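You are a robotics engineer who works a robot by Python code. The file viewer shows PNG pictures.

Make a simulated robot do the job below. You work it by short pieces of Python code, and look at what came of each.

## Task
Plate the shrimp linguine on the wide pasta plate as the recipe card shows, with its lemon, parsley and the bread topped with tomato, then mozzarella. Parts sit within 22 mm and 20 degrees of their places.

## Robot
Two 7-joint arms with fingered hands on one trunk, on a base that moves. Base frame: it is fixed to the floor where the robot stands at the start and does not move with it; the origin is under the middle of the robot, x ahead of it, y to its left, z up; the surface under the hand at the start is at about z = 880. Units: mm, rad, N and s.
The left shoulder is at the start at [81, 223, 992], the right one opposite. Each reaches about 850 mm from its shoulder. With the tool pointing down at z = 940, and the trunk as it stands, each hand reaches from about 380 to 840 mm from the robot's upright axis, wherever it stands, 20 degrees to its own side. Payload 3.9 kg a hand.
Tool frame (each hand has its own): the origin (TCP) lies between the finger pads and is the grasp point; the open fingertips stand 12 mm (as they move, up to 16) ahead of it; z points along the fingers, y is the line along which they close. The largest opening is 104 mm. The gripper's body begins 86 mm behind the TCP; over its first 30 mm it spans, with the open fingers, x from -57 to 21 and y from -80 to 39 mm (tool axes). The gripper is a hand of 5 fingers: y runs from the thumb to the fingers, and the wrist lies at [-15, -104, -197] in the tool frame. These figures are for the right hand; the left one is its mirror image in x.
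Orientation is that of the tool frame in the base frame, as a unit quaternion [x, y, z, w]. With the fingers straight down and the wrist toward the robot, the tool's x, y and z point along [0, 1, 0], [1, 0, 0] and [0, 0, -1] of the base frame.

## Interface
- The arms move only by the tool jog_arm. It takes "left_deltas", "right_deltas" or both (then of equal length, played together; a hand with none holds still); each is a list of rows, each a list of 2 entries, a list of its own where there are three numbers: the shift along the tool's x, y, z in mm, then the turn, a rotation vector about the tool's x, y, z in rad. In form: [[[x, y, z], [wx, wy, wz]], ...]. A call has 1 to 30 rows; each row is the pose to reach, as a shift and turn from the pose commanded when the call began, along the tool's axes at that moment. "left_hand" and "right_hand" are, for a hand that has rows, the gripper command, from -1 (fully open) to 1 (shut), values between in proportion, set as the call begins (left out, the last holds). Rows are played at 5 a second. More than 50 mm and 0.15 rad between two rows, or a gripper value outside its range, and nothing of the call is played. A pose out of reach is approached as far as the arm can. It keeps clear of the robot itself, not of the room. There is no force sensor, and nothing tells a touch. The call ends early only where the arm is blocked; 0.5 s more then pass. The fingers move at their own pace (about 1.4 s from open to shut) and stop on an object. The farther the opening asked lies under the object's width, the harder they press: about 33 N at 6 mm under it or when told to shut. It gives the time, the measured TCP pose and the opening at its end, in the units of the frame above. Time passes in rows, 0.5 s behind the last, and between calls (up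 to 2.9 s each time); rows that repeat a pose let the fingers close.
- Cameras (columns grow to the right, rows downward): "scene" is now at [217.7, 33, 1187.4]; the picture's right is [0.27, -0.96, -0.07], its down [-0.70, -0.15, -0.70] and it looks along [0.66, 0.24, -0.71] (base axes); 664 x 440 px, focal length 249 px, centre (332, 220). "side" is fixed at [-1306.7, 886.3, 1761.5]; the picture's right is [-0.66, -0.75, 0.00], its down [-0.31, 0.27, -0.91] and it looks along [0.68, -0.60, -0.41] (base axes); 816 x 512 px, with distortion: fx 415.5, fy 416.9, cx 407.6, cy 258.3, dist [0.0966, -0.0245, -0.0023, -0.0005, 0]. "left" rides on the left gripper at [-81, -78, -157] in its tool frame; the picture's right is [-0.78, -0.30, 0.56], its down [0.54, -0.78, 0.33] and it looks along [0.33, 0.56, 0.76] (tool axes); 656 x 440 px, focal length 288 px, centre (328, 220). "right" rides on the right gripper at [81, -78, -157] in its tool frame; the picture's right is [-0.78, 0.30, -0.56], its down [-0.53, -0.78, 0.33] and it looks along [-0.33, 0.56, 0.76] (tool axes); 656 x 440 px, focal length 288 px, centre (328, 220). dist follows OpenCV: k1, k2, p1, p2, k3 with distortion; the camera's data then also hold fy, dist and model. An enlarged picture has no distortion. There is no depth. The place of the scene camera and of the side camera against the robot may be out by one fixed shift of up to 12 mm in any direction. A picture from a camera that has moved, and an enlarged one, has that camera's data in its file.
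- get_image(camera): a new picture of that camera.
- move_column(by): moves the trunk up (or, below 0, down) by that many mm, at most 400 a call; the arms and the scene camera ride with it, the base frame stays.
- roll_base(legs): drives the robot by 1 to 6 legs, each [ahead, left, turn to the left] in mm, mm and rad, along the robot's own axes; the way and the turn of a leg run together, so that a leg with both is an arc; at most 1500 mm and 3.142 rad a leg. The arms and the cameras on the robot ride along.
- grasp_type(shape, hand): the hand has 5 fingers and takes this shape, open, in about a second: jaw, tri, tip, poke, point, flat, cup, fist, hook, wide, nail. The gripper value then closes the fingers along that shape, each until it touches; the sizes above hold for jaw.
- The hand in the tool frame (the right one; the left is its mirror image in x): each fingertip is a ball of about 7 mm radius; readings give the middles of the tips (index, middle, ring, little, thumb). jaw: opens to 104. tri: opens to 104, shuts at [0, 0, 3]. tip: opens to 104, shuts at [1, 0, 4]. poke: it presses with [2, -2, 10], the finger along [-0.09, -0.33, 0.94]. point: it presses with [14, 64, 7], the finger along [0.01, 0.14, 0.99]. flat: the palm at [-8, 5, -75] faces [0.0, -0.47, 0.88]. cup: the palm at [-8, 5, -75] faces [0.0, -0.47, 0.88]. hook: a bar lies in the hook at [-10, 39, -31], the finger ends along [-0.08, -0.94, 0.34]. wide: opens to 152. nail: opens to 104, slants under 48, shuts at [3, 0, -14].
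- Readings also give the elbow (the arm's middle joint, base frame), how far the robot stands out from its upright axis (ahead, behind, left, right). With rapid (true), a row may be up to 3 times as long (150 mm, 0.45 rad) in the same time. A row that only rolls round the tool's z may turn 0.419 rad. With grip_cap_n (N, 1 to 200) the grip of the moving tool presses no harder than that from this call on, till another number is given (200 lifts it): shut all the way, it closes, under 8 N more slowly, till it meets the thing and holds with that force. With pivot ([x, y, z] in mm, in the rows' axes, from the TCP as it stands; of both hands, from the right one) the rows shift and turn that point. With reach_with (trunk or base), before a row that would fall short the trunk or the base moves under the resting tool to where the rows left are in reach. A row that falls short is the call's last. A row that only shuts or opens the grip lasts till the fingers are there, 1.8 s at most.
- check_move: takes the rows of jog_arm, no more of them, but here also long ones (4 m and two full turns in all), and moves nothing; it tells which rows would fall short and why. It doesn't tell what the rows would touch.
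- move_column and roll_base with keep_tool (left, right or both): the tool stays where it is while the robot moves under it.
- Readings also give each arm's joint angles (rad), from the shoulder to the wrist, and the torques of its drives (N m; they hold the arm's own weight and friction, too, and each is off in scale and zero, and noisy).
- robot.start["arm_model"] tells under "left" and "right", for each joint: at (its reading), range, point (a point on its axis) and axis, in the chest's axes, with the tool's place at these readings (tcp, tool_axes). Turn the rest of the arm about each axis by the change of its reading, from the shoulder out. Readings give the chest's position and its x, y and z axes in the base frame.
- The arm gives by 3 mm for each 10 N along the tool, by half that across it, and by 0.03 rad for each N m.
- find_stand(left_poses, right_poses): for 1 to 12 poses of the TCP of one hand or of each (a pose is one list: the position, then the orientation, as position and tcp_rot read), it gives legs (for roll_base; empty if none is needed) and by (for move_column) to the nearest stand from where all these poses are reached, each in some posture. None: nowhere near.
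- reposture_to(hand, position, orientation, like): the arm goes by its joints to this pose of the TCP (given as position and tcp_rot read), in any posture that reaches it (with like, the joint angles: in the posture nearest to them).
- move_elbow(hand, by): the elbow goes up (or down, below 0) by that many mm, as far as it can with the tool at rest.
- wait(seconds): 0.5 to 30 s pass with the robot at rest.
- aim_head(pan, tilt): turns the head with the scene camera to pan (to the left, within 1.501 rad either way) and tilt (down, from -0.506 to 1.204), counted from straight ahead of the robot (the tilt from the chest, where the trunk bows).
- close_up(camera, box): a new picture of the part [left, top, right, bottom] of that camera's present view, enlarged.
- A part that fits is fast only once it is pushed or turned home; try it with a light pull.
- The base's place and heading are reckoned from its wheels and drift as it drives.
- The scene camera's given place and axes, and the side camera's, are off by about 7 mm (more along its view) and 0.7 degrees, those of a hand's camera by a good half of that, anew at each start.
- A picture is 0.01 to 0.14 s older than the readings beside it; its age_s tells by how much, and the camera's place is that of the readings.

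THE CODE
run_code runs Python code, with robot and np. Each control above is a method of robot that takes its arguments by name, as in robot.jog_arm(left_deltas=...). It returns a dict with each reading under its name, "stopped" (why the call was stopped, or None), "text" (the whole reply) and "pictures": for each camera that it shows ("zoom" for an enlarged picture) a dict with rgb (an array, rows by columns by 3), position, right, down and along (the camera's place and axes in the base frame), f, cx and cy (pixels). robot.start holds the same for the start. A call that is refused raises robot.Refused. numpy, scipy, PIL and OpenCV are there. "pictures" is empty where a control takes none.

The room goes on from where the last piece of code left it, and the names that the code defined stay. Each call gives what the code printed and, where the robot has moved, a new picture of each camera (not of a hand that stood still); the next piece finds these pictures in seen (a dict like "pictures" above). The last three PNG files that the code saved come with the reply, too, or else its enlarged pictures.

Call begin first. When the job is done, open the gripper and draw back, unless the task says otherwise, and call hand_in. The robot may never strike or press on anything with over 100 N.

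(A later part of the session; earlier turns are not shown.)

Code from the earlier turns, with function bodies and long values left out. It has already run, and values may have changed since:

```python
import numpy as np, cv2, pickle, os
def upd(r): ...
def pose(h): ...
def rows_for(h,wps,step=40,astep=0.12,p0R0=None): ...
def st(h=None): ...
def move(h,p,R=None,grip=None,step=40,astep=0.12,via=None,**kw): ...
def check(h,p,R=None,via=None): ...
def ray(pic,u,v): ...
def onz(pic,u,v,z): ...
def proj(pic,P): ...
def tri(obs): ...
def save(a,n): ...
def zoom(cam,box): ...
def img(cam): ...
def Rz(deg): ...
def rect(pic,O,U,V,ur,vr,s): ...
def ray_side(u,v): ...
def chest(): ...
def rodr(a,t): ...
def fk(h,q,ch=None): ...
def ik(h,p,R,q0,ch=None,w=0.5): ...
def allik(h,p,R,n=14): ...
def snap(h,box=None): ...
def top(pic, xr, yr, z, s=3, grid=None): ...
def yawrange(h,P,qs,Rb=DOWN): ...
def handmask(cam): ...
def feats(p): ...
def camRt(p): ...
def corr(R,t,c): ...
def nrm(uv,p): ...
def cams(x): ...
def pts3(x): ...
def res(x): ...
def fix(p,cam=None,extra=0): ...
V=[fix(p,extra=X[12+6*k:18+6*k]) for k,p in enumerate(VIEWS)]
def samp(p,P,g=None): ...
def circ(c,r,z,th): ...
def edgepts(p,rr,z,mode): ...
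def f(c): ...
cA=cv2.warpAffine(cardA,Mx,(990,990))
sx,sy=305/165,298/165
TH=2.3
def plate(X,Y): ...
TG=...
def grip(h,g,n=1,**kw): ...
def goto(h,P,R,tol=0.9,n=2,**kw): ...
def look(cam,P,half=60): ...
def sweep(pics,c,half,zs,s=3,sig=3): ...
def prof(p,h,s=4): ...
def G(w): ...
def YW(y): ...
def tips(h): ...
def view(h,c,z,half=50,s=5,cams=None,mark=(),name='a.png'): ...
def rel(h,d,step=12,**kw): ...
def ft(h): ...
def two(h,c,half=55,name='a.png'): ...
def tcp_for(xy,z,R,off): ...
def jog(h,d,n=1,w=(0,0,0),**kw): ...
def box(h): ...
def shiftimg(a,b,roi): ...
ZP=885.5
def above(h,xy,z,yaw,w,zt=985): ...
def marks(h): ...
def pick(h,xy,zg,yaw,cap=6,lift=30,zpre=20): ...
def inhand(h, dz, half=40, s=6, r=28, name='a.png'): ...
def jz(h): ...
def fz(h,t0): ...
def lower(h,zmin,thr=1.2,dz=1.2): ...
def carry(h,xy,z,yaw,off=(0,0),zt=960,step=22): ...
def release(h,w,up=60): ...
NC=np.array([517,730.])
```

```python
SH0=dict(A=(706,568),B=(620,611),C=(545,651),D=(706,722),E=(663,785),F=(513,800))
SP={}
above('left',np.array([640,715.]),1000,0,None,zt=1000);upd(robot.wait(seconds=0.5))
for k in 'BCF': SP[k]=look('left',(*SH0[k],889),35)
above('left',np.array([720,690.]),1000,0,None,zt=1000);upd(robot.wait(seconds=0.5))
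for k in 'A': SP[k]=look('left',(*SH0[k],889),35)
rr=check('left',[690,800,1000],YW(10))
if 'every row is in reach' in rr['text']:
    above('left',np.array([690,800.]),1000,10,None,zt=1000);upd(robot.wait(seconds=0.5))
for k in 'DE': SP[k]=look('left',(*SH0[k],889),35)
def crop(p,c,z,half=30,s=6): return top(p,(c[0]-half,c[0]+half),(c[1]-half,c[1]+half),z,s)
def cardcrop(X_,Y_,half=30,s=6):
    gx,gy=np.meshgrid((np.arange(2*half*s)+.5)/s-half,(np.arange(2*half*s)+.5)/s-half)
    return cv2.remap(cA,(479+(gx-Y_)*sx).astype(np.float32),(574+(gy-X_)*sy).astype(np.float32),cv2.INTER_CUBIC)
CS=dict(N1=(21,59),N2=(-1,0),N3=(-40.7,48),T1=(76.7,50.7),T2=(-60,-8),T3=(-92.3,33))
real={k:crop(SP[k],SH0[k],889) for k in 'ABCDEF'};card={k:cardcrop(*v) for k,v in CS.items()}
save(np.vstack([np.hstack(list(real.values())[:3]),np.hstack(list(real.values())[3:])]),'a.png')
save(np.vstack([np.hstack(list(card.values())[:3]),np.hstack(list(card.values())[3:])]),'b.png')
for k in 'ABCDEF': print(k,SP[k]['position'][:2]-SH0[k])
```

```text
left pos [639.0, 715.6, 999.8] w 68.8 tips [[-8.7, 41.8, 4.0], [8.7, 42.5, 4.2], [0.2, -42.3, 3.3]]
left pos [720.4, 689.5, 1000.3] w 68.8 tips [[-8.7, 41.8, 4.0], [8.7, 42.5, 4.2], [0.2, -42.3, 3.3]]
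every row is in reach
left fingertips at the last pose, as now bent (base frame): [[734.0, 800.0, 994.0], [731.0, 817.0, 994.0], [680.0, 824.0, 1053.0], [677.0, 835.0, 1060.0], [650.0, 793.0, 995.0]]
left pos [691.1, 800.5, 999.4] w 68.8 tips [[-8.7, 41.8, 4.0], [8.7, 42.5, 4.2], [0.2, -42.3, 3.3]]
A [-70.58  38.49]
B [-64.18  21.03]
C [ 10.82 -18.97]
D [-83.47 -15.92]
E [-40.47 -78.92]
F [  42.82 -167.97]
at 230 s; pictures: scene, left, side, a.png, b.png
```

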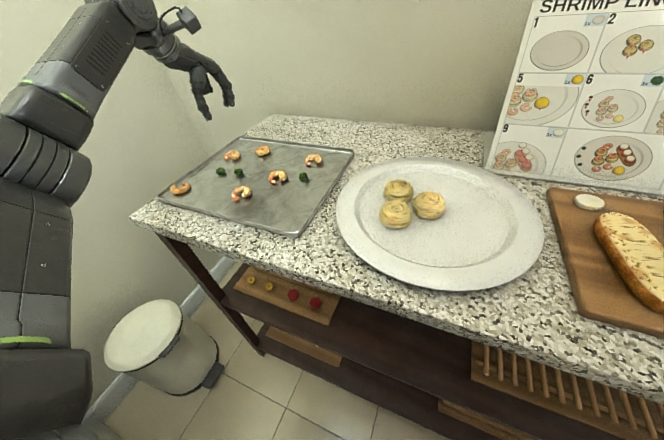

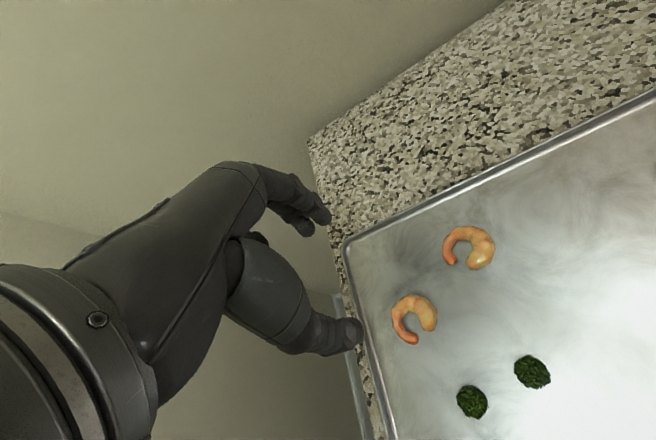

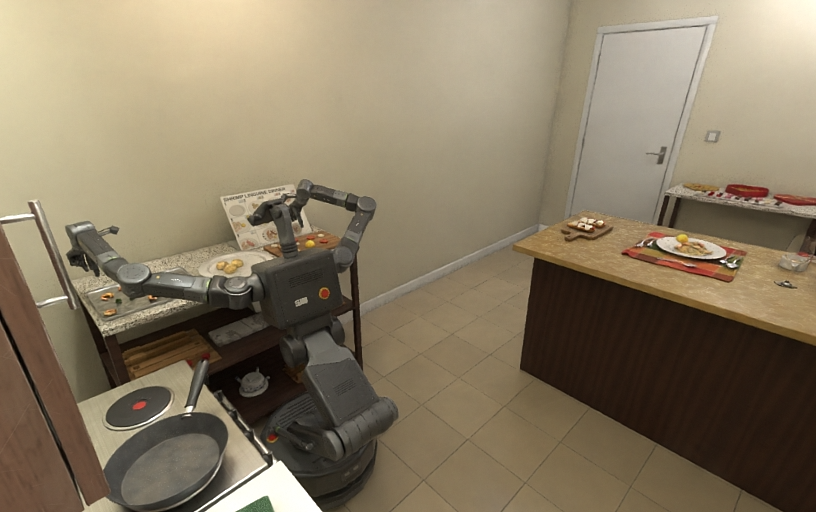

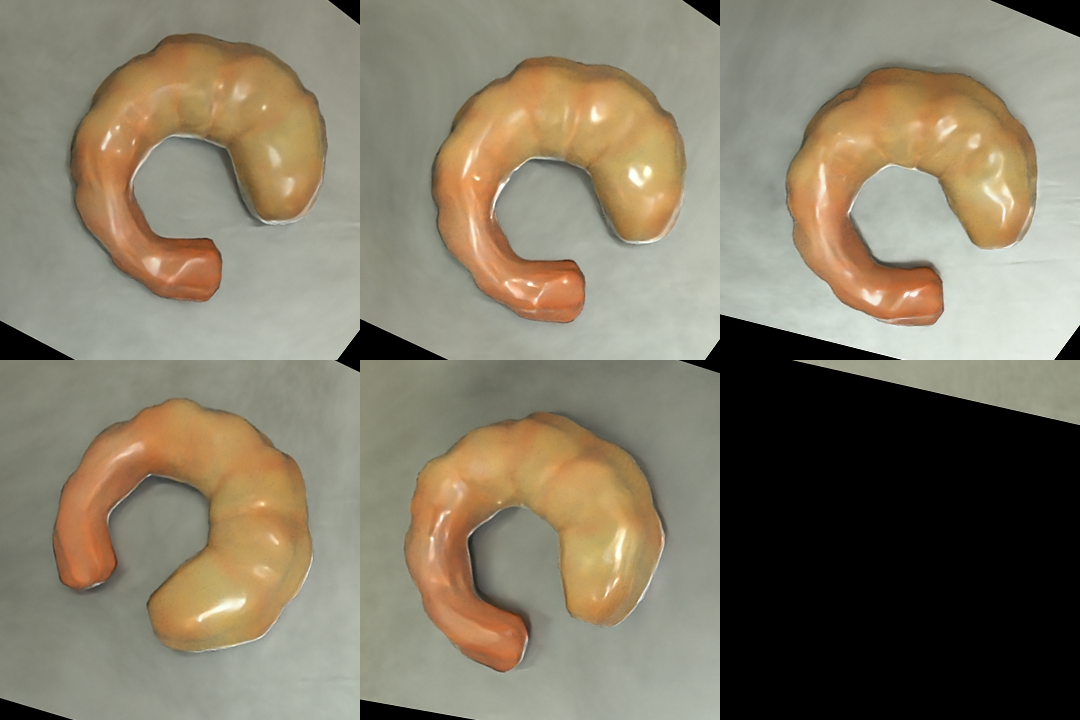

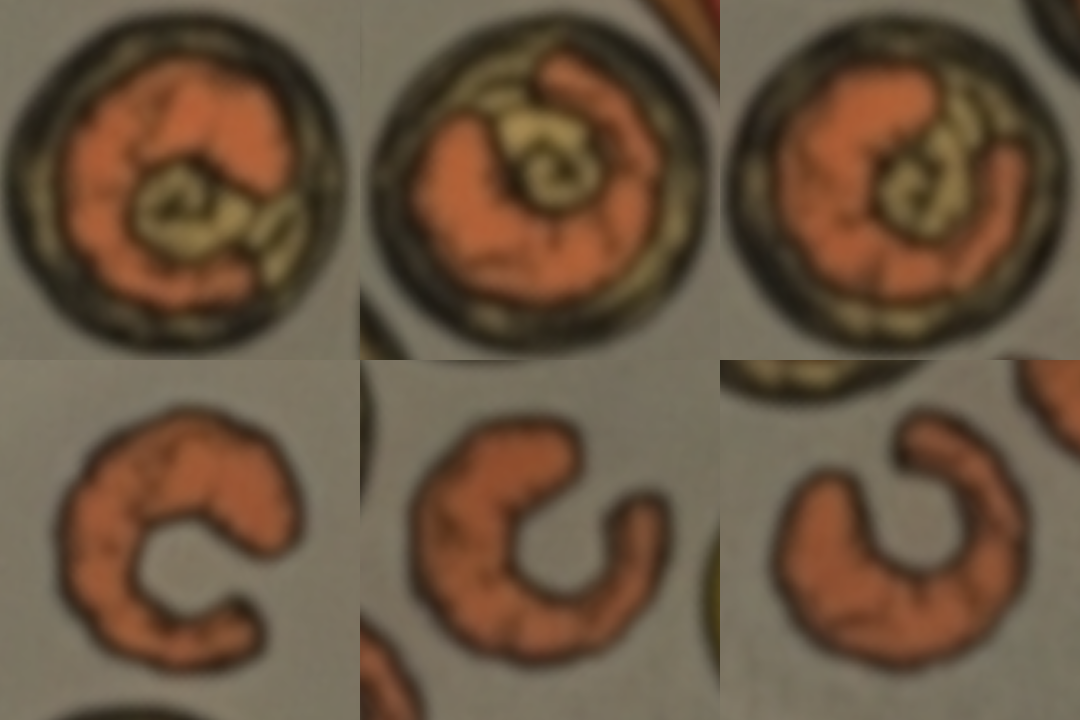

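```python
def smask(a,kind='real'):
    a=cv2.GaussianBlur(a,(0,0),1.5).astype(float);r,g,b=a[...,0],a[...,1],a[...,2]
    if kind=='card': m=((r-g)/(r+1)>0.27)&(r>70);return np.where(m,1.,-1.).astype(np.float32)
    m=((r-b)/(r+1)>0.30)&(r>70)&((r-g)/(r+1)>0.08)
    m=cv2.morphologyEx(m.astype(np.uint8),cv2.MORPH_CLOSE,np.ones((9,9)))>0
    out=np.where(m,1.,-1.);out[(~m)&(a.max(2)<70)]=0
    return out.astype(np.float32)
mB=(smask(real['B'])>0).astype(np.uint8)
cn=max(cv2.findContours(mB,cv2.RETR_EXTERNAL,cv2.CHAIN_APPROX_NONE)[0],key=cv2.contourArea)[:,0].astype(float)
lo,hi=cn.min(0),cn.max(0);cc=(lo+hi)/2;print(cc,(hi-lo)/6)
OUT=np.c_[-(cn[:,1]-cc[1]),-(cn[:,0]-cc[0])]/6   # x,y in mm
OUT=Rz(146).apply(np.c_[OUT,0*OUT[:,0]])[::4,:2]  # gap along +x
def outline(c,phi): return np.array(c)+Rz(phi).apply(np.c_[OUT,0*OUT[:,0]])[:,:2]
def tmpl(phi,s=3,half=27):
    o=outline((0,0),phi);m=np.zeros((2*half*s,2*half*s),np.uint8)
    cv2.fillPoly(m,[np.round(np.c_[(half-o[:,1])*s-.5,(half-o[:,0])*s-.5]*16).astype(np.int32)],1,shift=4)
    d=cv2.dilate(m,cv2.getStructuringElement(cv2.MORPH_ELLIPSE,(8*s+1,8*s+1)))
    return (2.*m-d).astype(np.float32)
TM={ph:tmpl(ph) for ph in range(-180,180,2)}
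def sfit(a,kind='real',s=6,near=None):
    m=smask(a,kind);half=a.shape[0]/s/2
    m=cv2.resize(m,None,fx=3/s,fy=3/s,interpolation=cv2.INTER_AREA);best=(-1e9,)
    for ph,t in TM.items():
        if near is not None and abs((ph-near+180)%360-180)>50: continue
        _,mx,_,l=cv2.minMaxLoc(cv2.matchTemplate(m,t,cv2.TM_CCORR))
        if mx>best[0]: best=(mx,ph,l,np.abs(t).sum())
    mx,ph,l,n=best
    return np.array([half-l[1]/3-27,half-l[0]/3-27]),ph,mx/n
def drawo(a,d,ph,s=6,col=(0,255,255)):
    half=a.shape[0]/s/2;o=outline(d,ph);a=a.copy()
    cv2.polylines(a,[np.c_[(half-o[:,1])*s,(half-o[:,0])*s].astype(np.int32)],True,col,1);return a
ims=[];SHT={};SHS={}
for k,v in CS.items():
    a=cardcrop(*v,half=34);d,ph,q=sfit(a,'card');SHT[k]=(plate(*(np.array(v)+d)),ph+TH);print(k,SHT[k],round(q,2));ims.append(drawo(a,d,ph))
save(np.vstack([np.hstack(ims[:3]),np.hstack(ims[3:])]),'a.png')
ims=[]
SP['F']=V[3]
for k in 'ABCDEF':
    a=crop(SP[k],SH0[k],889,34);d,ph,q=sfit(a);SHS[k]=(SH0[k]+d,ph);print(k,SHS[k],round(q,2));ims.append(drawo(a,d,ph))
save(np.vstack([np.hstack(ims[:3]),np.hstack(ims[3:])]),'b.png')
```

```text
[198.5 189. ] [42.17 44.33]
N1 (array([641.12, 341.74]), -115.7) 0.88
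N2 (array([623.15, 282.64]), 24.3) 0.88
N3 (array([580.91, 328.32]), -45.7) 0.88
T1 (array([697.12, 335.35]), -113.7) 0.88
T2 (array([564.2 , 271.93]), -43.7) 0.85
T3 (array([530.61, 311.62]), 26.3) 0.85
A (array([708., 565.]), -148) 0.97
B (array([618.33, 607.67]), -146) 0.96
C (array([542.33, 648.67]), -144) 0.93
D (array([707.67, 722.  ]), 140) 0.91
E (array([662.33, 786.67]), -166) 0.91
F (array([509.67, 800.67]), 58) 0.86
at 230 s; pictures: a.png, b.png
```

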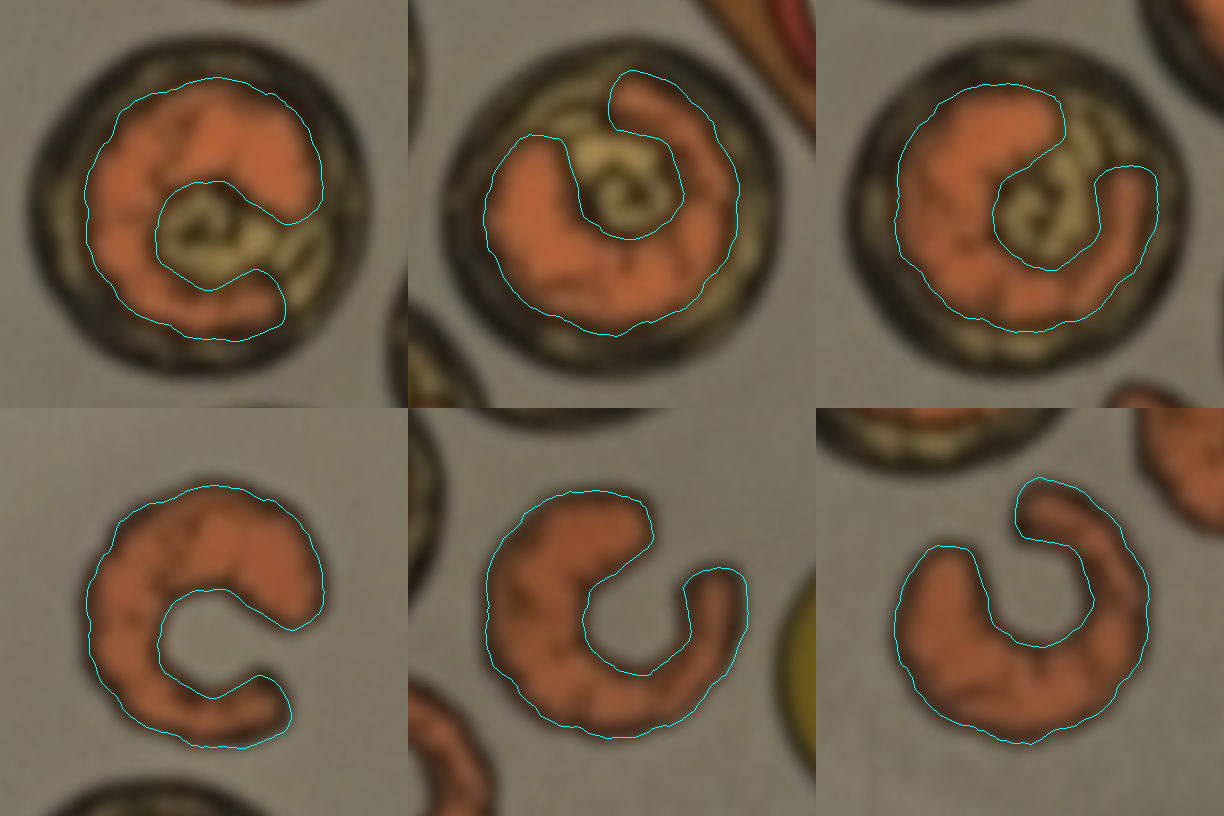

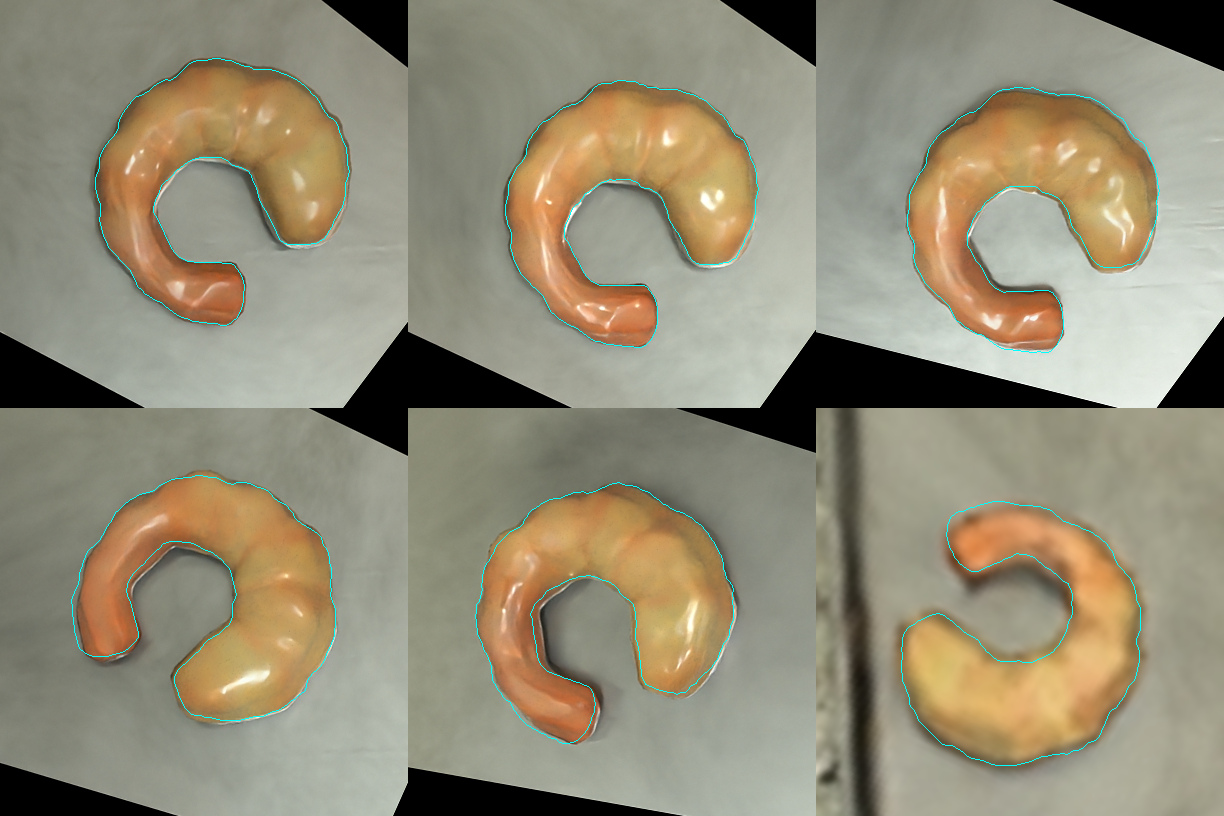

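```python
above('left',np.array([530,830.]),990,0,None,zt=1000);upd(robot.wait(seconds=0.5))
p1=look('left',(505,800,889),55);p2=look('scene',(505,800,889),55)
a=crop(p1,SH0['F'],889,34);d,ph,q=sfit(a);SHS['F']=(SH0['F']+d,ph);print(SHS['F'],q)
save(np.hstack([top(p1,(450,550),(750,850),889,5,10),top(p2,(450,550),(750,850),889,5,10)]),'a.png')
save(np.hstack([p1['rgb'],p2['rgb']]),'b.png')
```

```text
left pos [529.5, 831.2, 988.6] w 68.8 tips [[-8.7, 41.8, 4.0], [8.7, 42.5, 4.2], [0.2, -42.3, 3.3]]
(array([509.67, 801.33]), 60) 0.8876484
at 233 s; pictures: scene, left, side, a.png, b.png
```

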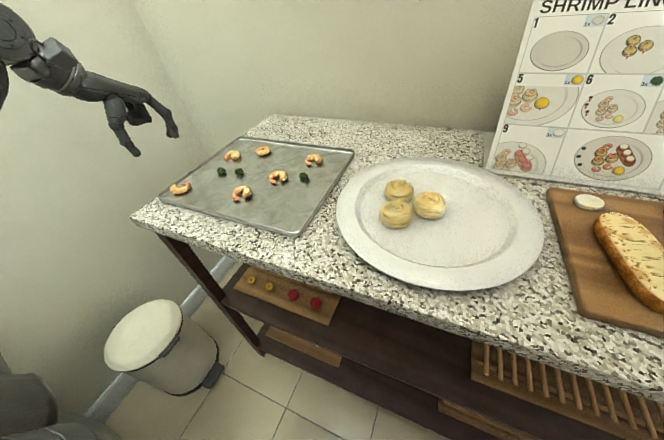

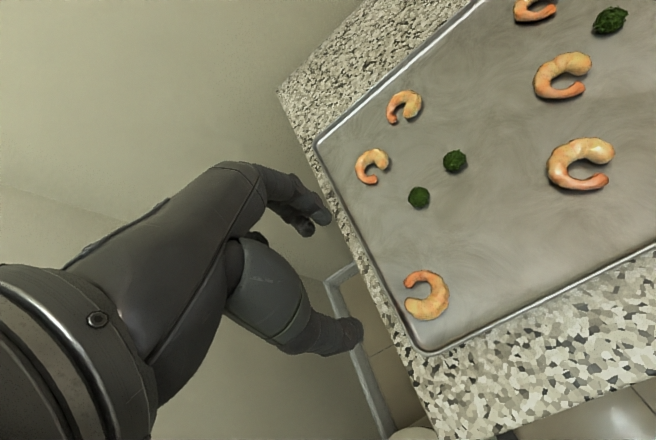

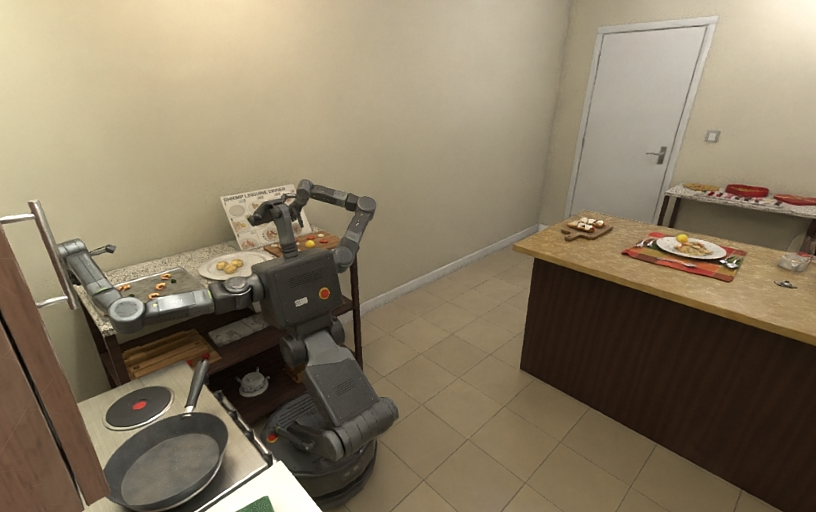

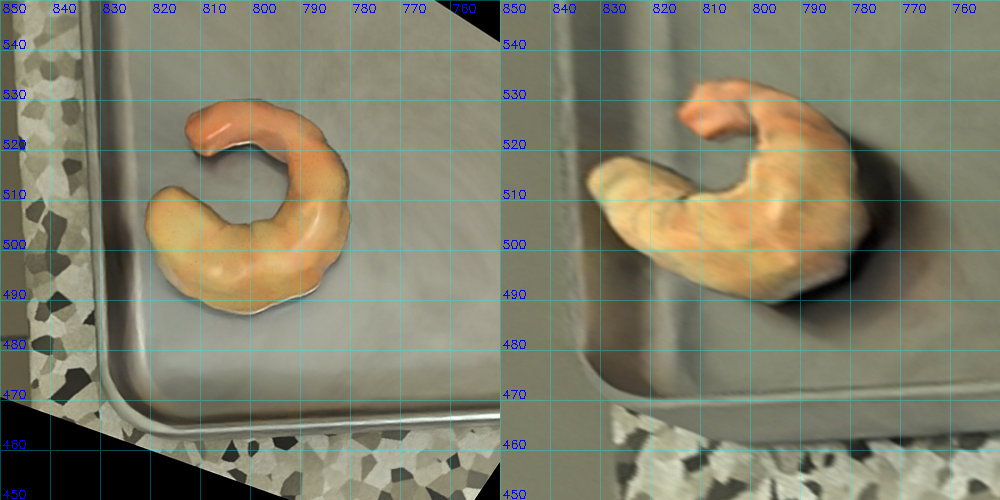

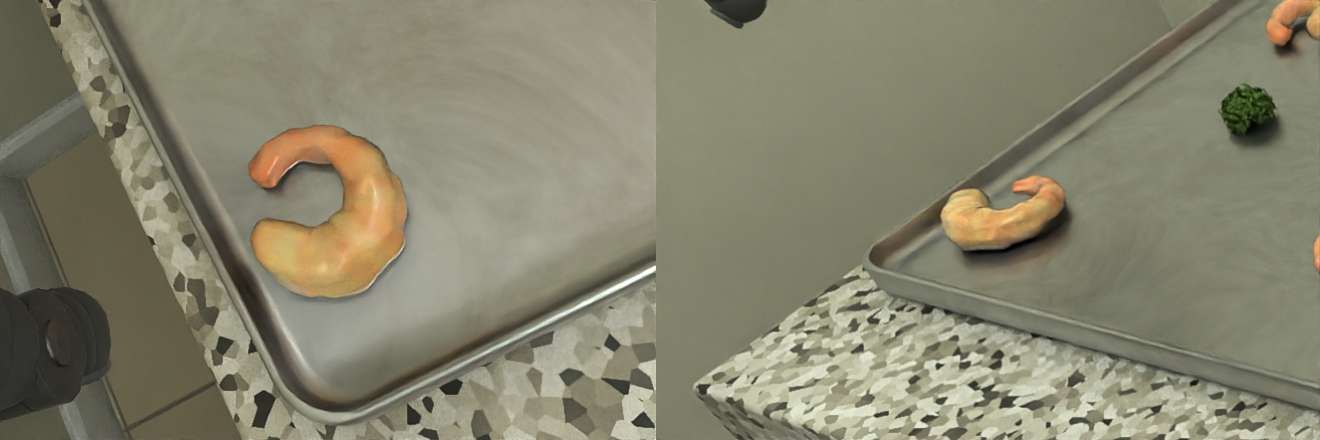

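```python
def ydir(yaw): return np.array([np.cos(np.radians(yaw)),np.sin(np.radians(yaw))])
c=SHS['F'][0]+ydir(-8)*1.5
above('left',c,930,-8,53,zt=960)
p1=look('left',(*c,889),50);a=crop(p1,SH0['F'],889,34);d,ph,q=sfit(a);print(SH0['F']+d,ph,q)
assert np.linalg.norm(SH0['F']+d-SHS['F'][0])<5
goto('left',np.r_[c,900],YW(-8),step=8,tol=1.0);ft('left')
lower('left',892,thr=1.0)
two('left',np.r_[c,890],45);
```

```text
left pos [511.5, 802.2, 930.9] w 52.7 tips [[-9.2, 34.5, 3.8], [9.3, 32.5, 4.4], [0.1, -34.0, 3.1]]
[510. 801.] 60 0.7786265
left pos [510.1, 800.6, 899.8] w 52.7 tips [[-9.2, 34.5, 3.8], [9.3, 32.5, 4.4], [0.1, -34.0, 3.1]]
lower [(897.4, 895.9, -0.4), (896.2, 896.6, -0.1), (895.0, 896.4, 3.1)]
at 241 s; pictures: scene, left, side, a.png
```

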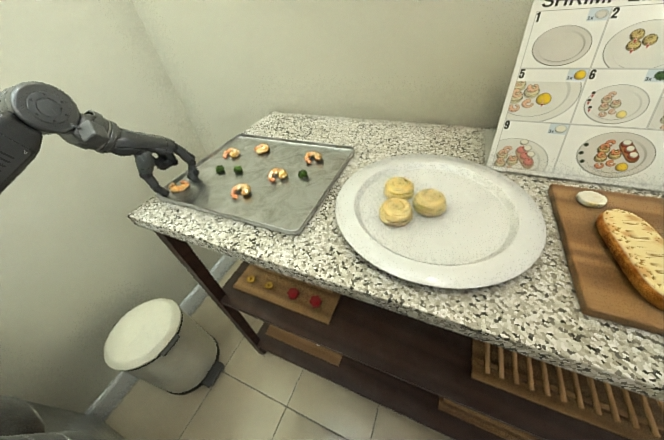

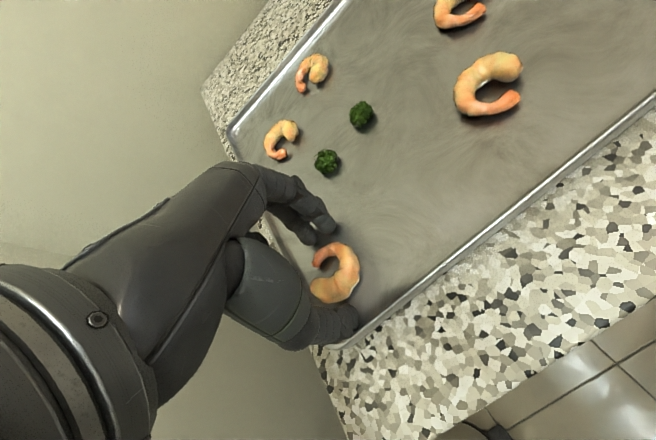

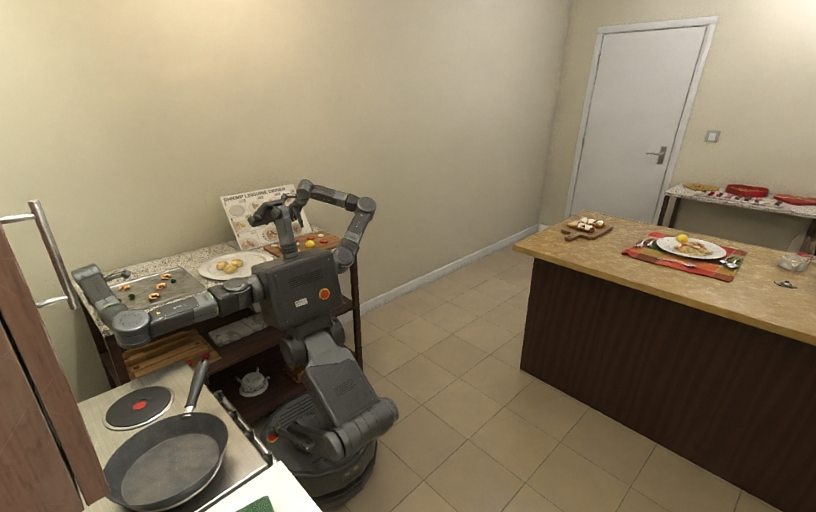

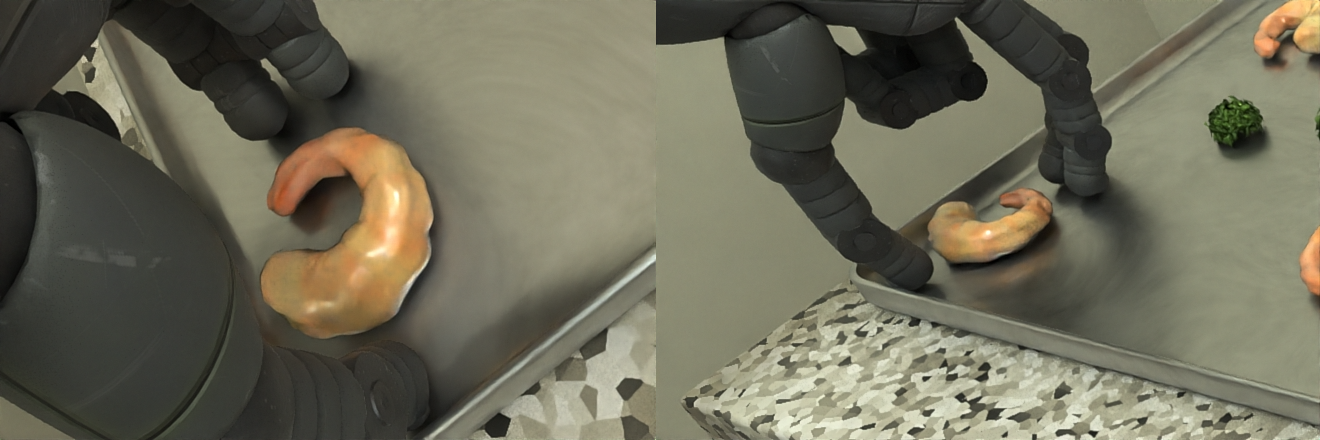

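```python
jog('left',[0,0,-1.0])
grip('left',1,3,grip_cap_n=4);grip('left',1,2);ft('left')
zg=pose('left')[0][2]
two('left',np.r_[c,890],45,name='b.png')
jog('left',[0,0,-30],4);ft('left')
inhand('left',-6,r=21.5)
```

```text
left pos [511.8, 800.7, 896.9] w 37.9 tips [[-8.5, 24.3, 3.8], [9.8, 25.1, 3.2], [0.3, -27.4, 2.8]]
left pos [511.8, 800.2, 925.4] w 37.4 tips [[-8.5, 24.3, 3.8], [9.8, 25.1, 3.2], [0.6, -27.2, 2.9]]
at 245 s; pictures: scene, left, side, b.png, a.png
```

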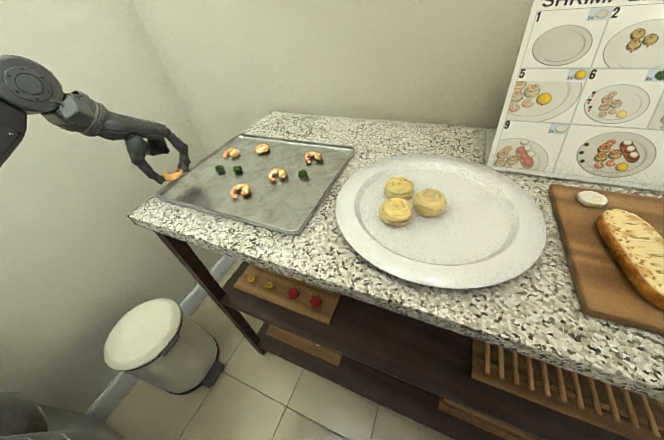

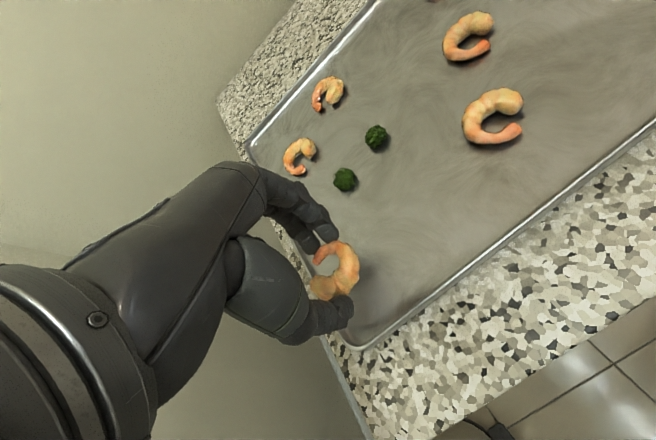

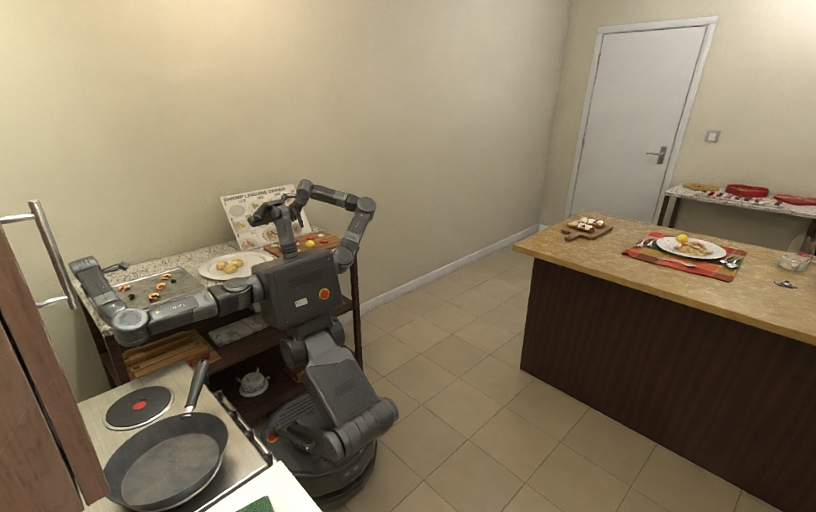

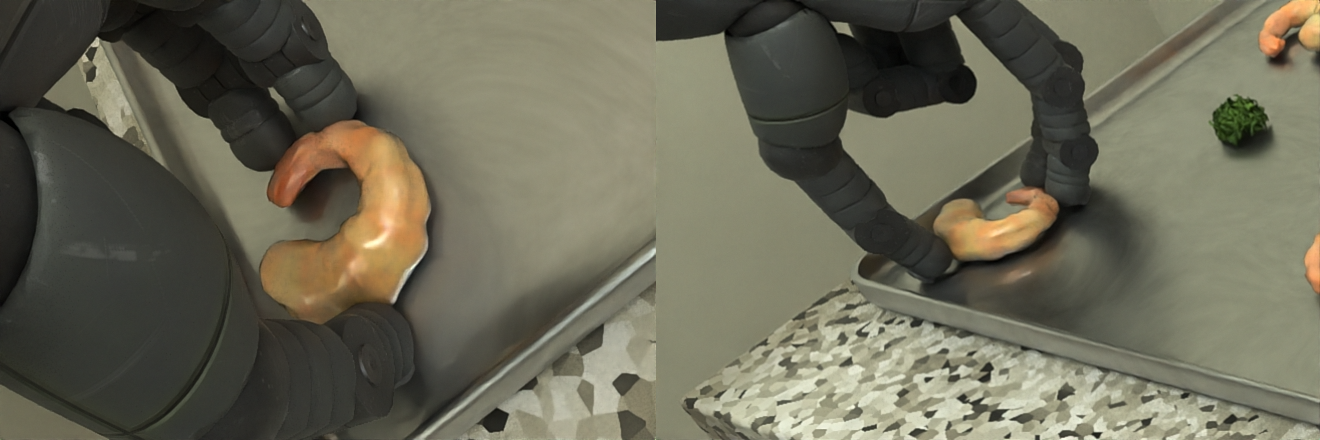

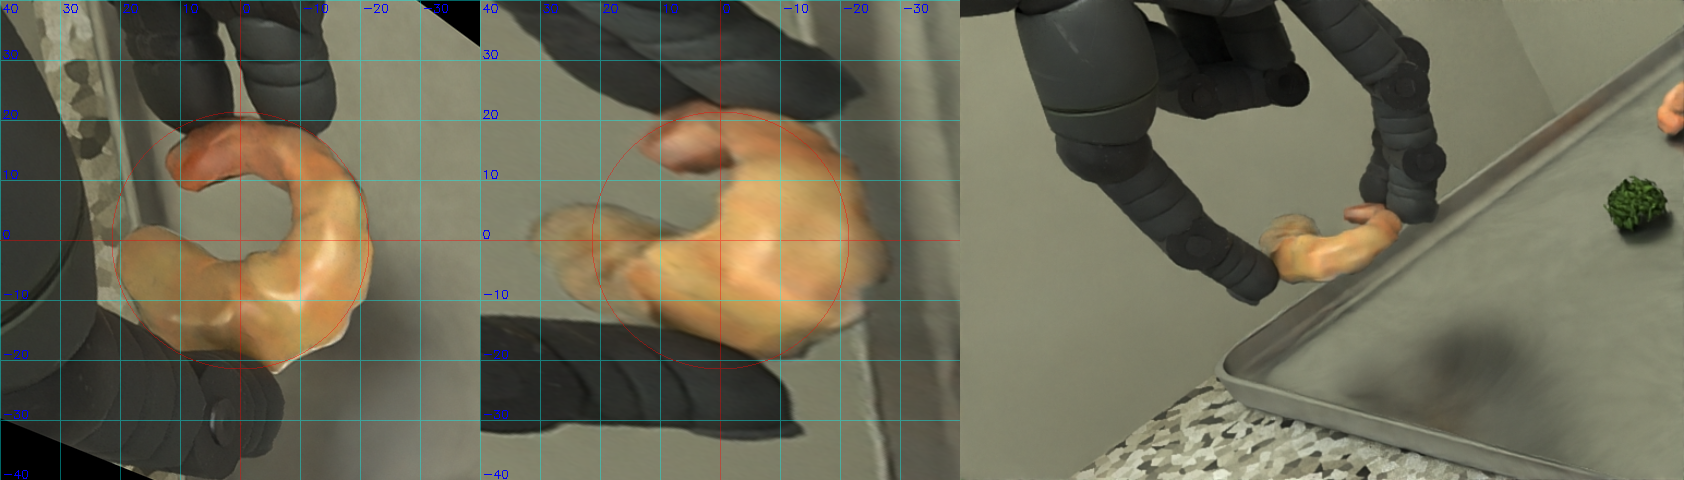

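```python
def yawof(h): 
    y=pose(h)[1].as_matrix()[:,1];return np.degrees(np.arctan2(y[1],y[0]))
def wrap(a): return (a+180)%360-180
def held(h,near=None,name='c.png'):
    p,R=pose(h);c=p+R.apply([0,0,6.5]);pic=look(h,c,40)
    a=crop(pic,c[:2],c[2],34);d,ph,q=sfit(a,near=near);save(drawo(a,d,ph),name)
    off=R.inv().apply(np.r_[d,0])[:2];delta=wrap(yawof(h)-ph);print('held off',off,'phi',ph,'delta',round(delta,1),'q',round(q,2));return off,delta
def shrimp_at(c,z,cam='left',near=None,name='a.png',tgt=None):
    pic=look(cam,(*c,z),45);a=crop(pic,c,z,34);d,ph,q=sfit(a,near=near);a=drawo(a,d,ph)
    if tgt is not None: a=drawo(a,tgt[0]-c,tgt[1],col=(255,0,0))
    if name: save(a,name)
    print('shrimp',np.array(c)+d,ph,round(q,2));return np.array(c)+d,ph
off,delta=held('left')
tg=(np.array([623,283.5]),25)
yaw=wrap(tg[1]+delta);print(yaw)
carry('left',tg[0],934,yaw,off,zt=965)
off2,delta2=held('left')
lower('left',923,thr=0.7,dz=1.0)
two('left',np.r_[tg[0],920],45,name='b.png');
```

```text
held off [-0.66  0.09] phi 56 delta -63.9 q 0.7
-38.865514340327906
left pos [621.9, 284.6, 932.5] w 34.3 tips [[-8.5, 24.3, 3.8], [9.8, 25.1, 3.2], [0.2, -27.4, 2.8]]
held off [1.   1.76] phi 24 delta -63.1 q 0.43
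lower [(930.5, 932.2, 0.3), (929.5, 930.3, 0.2), (928.5, 929.5, 0.2), (927.5, 928.5, 0.2), (926.5, 929.3, 0.5), (925.5, 928.2, 1.1)]
at 257 s; pictures: scene, left, side, c.png, b.png
```

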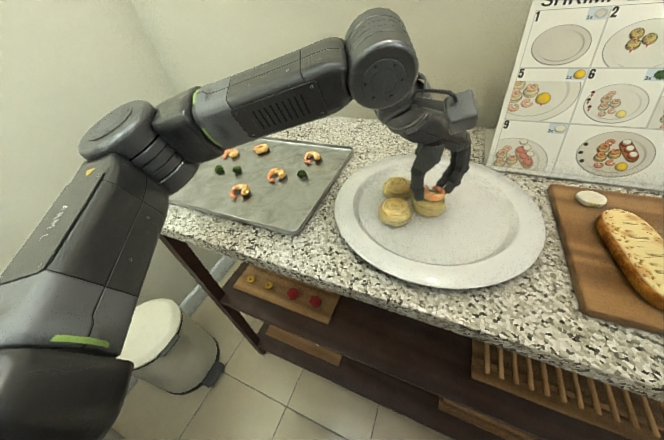

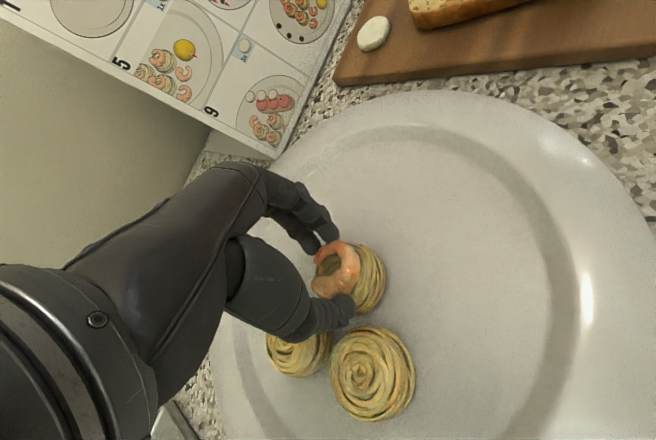

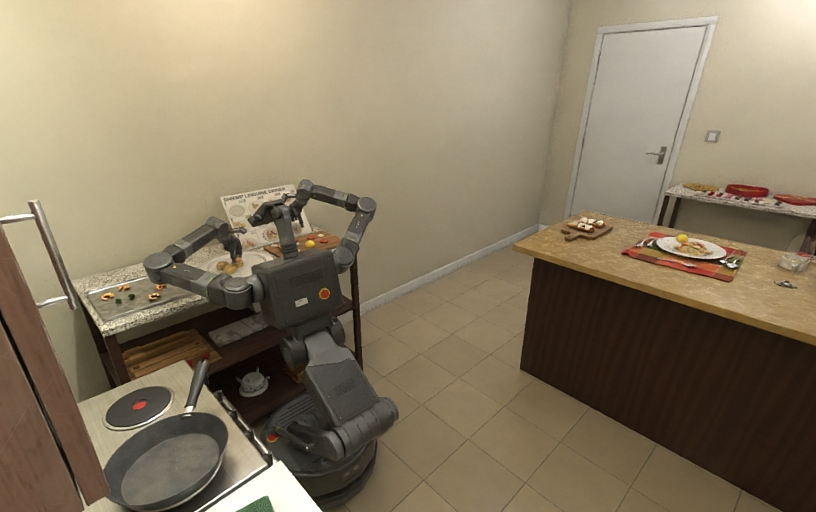

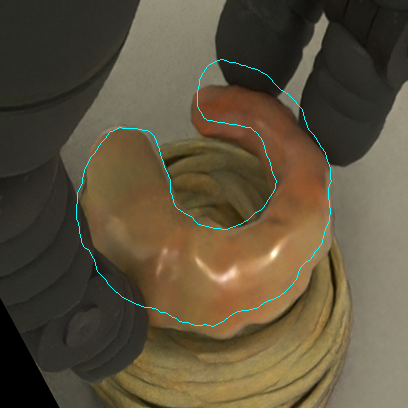

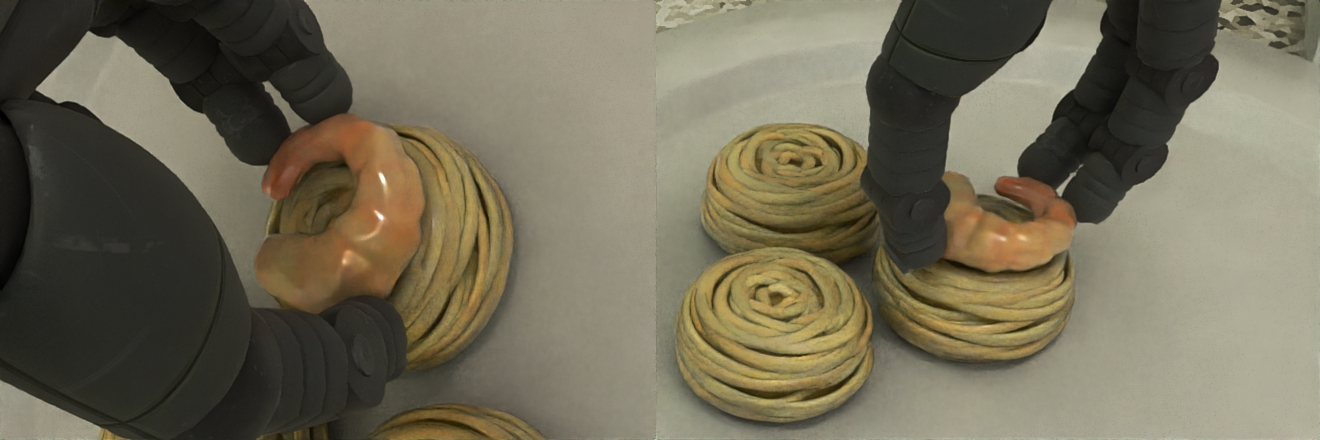

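```python
release('left',54,60)
upd(robot.wait(seconds=0.5))
def smask(a,kind='real'):
    a=cv2.GaussianBlur(a,(0,0),1.5).astype(float);r,g,b=a[...,0],a[...,1],a[...,2]
    if kind=='card': m=((r-g)/(r+1)>0.27)&(r>70);return np.where(m,1.,-1.).astype(np.float32)
    m=((r-b)/(r+1)>0.30)&(r>70)&((r-g)/(r+1)>(0.08 if kind=='real' else 0.2))
    m=cv2.morphologyEx(m.astype(np.uint8),cv2.MORPH_CLOSE,np.ones((9,9)))>0
    out=np.where(m,1.,-1.);out[(~m)&(a.max(2)<70)]=0
    return out.astype(np.float32)
def overlay(c,z,tgts,half=45,s=6,cams=('left','scene'),name='a.png'):
    out=[]
    for cam in cams:
        pic=look(cam,(*c,z),half*1.1);a=crop(pic,c,z,half,s)
        for t in tgts: a=drawo(a,np.array(t[0])-c,t[1],s)
        out.append(a)
    save(np.hstack(out),name)
overlay(tg[0],920,[tg])
```

```text
left pos [623.3, 285.5, 927.1] w 54.9 tips [[-8.8, 34.6, 3.3], [9.1, 34.0, 3.9], [-0.2, -35.0, 3.9]]
at 262 s; pictures: scene, left, side, a.png
```

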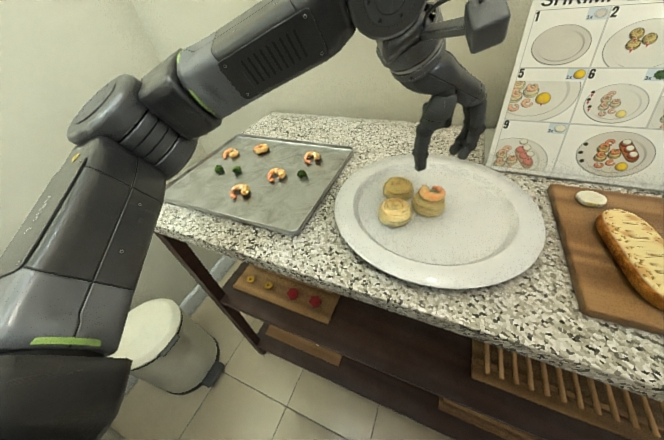

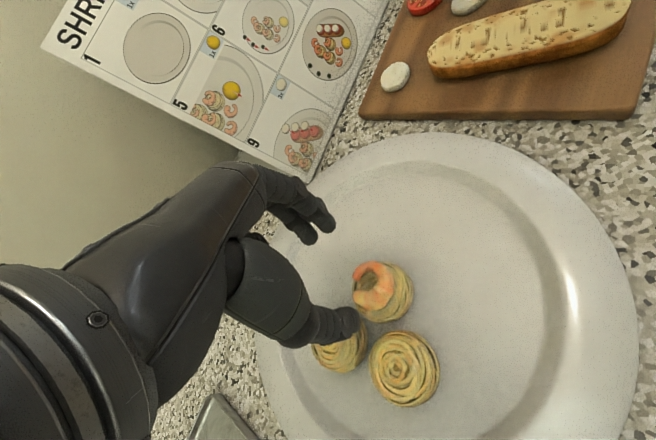

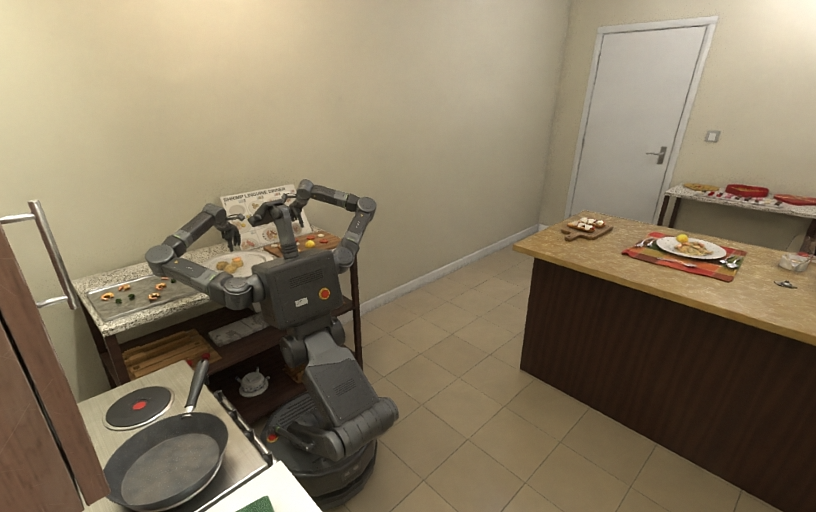

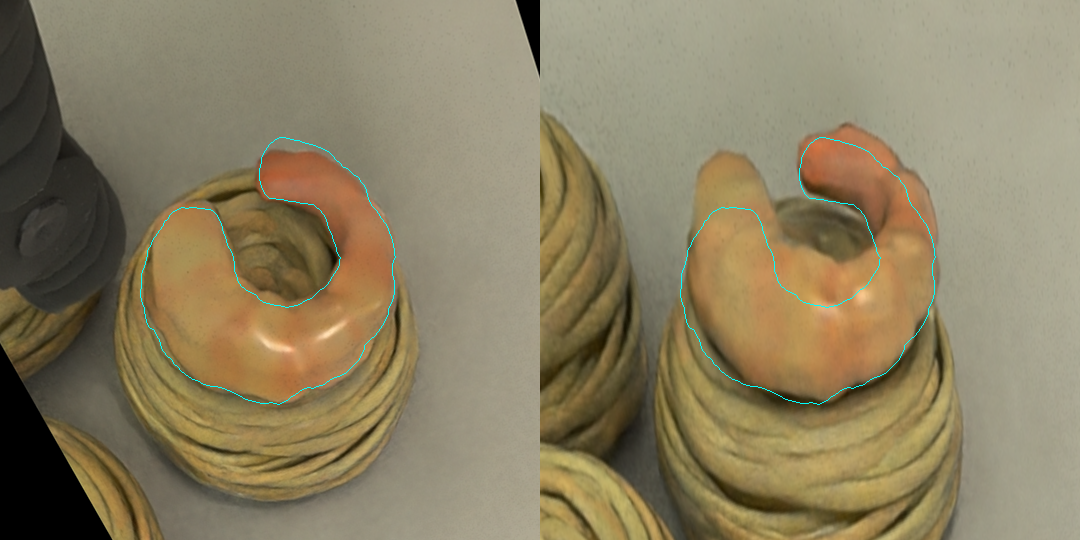

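```python
c=SHS['E'][0]
above('left',c,960,-25,55,zt=985)
for y in(-35,-45,-55):
    rr=robot.check_move(left_deltas=rows_for('left',[(np.r_[c,930],YW(y)),(np.r_[c,895],YW(y))],100,0.3));print(y,rr['text'].split('\n')[0])
c,ph=shrimp_at(c,889)
```

```text
left pos [662.8, 786.2, 958.8] w 55.8 tips [[-9.5, 34.6, 2.8], [9.4, 35.0, 4.4], [-0.2, -35.0, 3.9]]
-35 every row is in reach
-45 every row is in reach
-55 left hand would fall short: row 2, 3 (row 2: the arm is stretched; short by 13.0 mm and 0.227 rad; no clear posture reaches the last pose from here; it does with the base 100.0 mm ahead and 0.0 to the left; it does with the tool turned by [0.524, -0.087, 0.0] rad about the base axes; with reach_with the robot looks for a place from which the rows are in reach)
shrimp [664.   786.33] -166 0.89
at 267 s; pictures: scene, left, side, a.png
```

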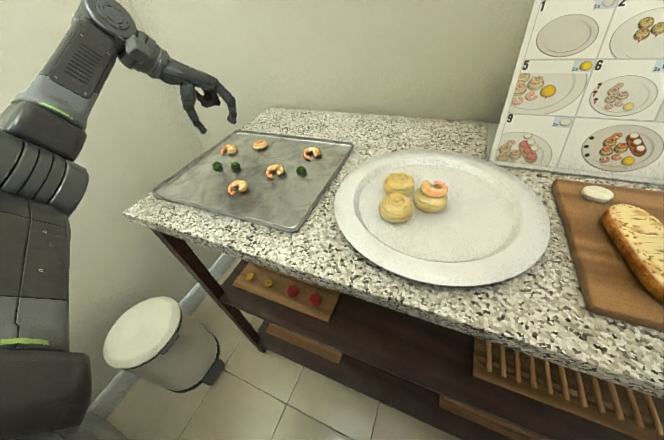

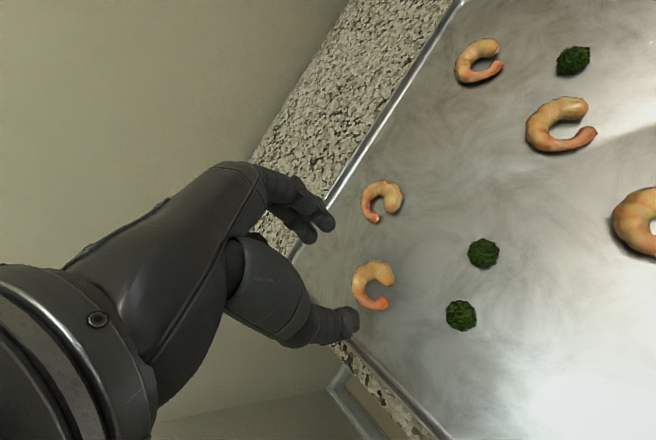

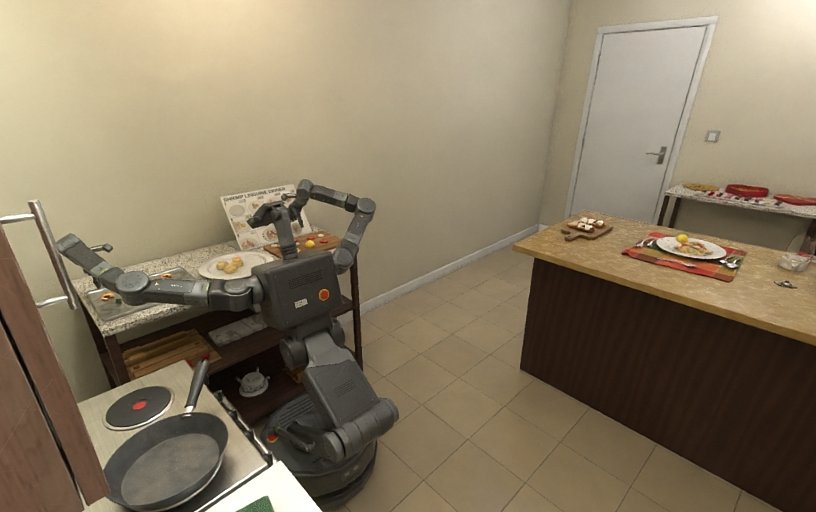

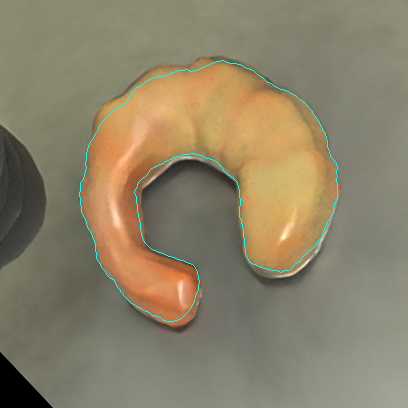

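```python
def pick2(h,c,yaw,zs,cap=4,lift=30,zmin=None):
    goto(h,np.r_[c,zs+35],YW(yaw),step=15,tol=1.5,n=1)
    r=goto(h,np.r_[c,zs+17],YW(yaw),step=8,tol=1.0);ft(h)
    assert not r['stopped']
    lower(h,zs+10.5 if zmin is None else zmin,thr=1.0)
    two(h,np.r_[c,zs+7],45,name='b.png')
    jog(h,[0,0,-1.0])
    grip(h,1,3,grip_cap_n=cap);grip(h,1,2);ft(h)
    jog(h,[0,0,-lift],max(1,int(lift/7.5)));ft(h)
c=np.array([663.2,786.4])
pick2('left',c,-38,882.5)
inhand('left',-6,r=21.5)
off,delta=held('left')
```

```text
left pos [662.5, 785.4, 899.9] w 55.8 tips [[-9.5, 34.6, 2.8], [9.4, 35.0, 4.4], [-0.2, -35.0, 3.9]]
lower [(897.5, 896.9, -0.1), (896.3, 898.1, 0.5), (895.1, 897.7, 0.6), (893.9, 895.7, 2.9)]
left pos [661.3, 786.9, 896.9] w 36.6 tips [[-8.9, 23.9, 3.7], [9.3, 24.3, 3.2], [0.4, -27.6, 2.7]]
left pos [662.7, 787.6, 925.2] w 36.6 tips [[-8.9, 23.9, 3.7], [9.3, 24.3, 3.2], [0.4, -27.6, 2.7]]
held off [-0.35 -0.99] phi -166 delta 128.0 q 0.71
at 278 s; pictures: scene, left, side, b.png, a.png, c.png
```

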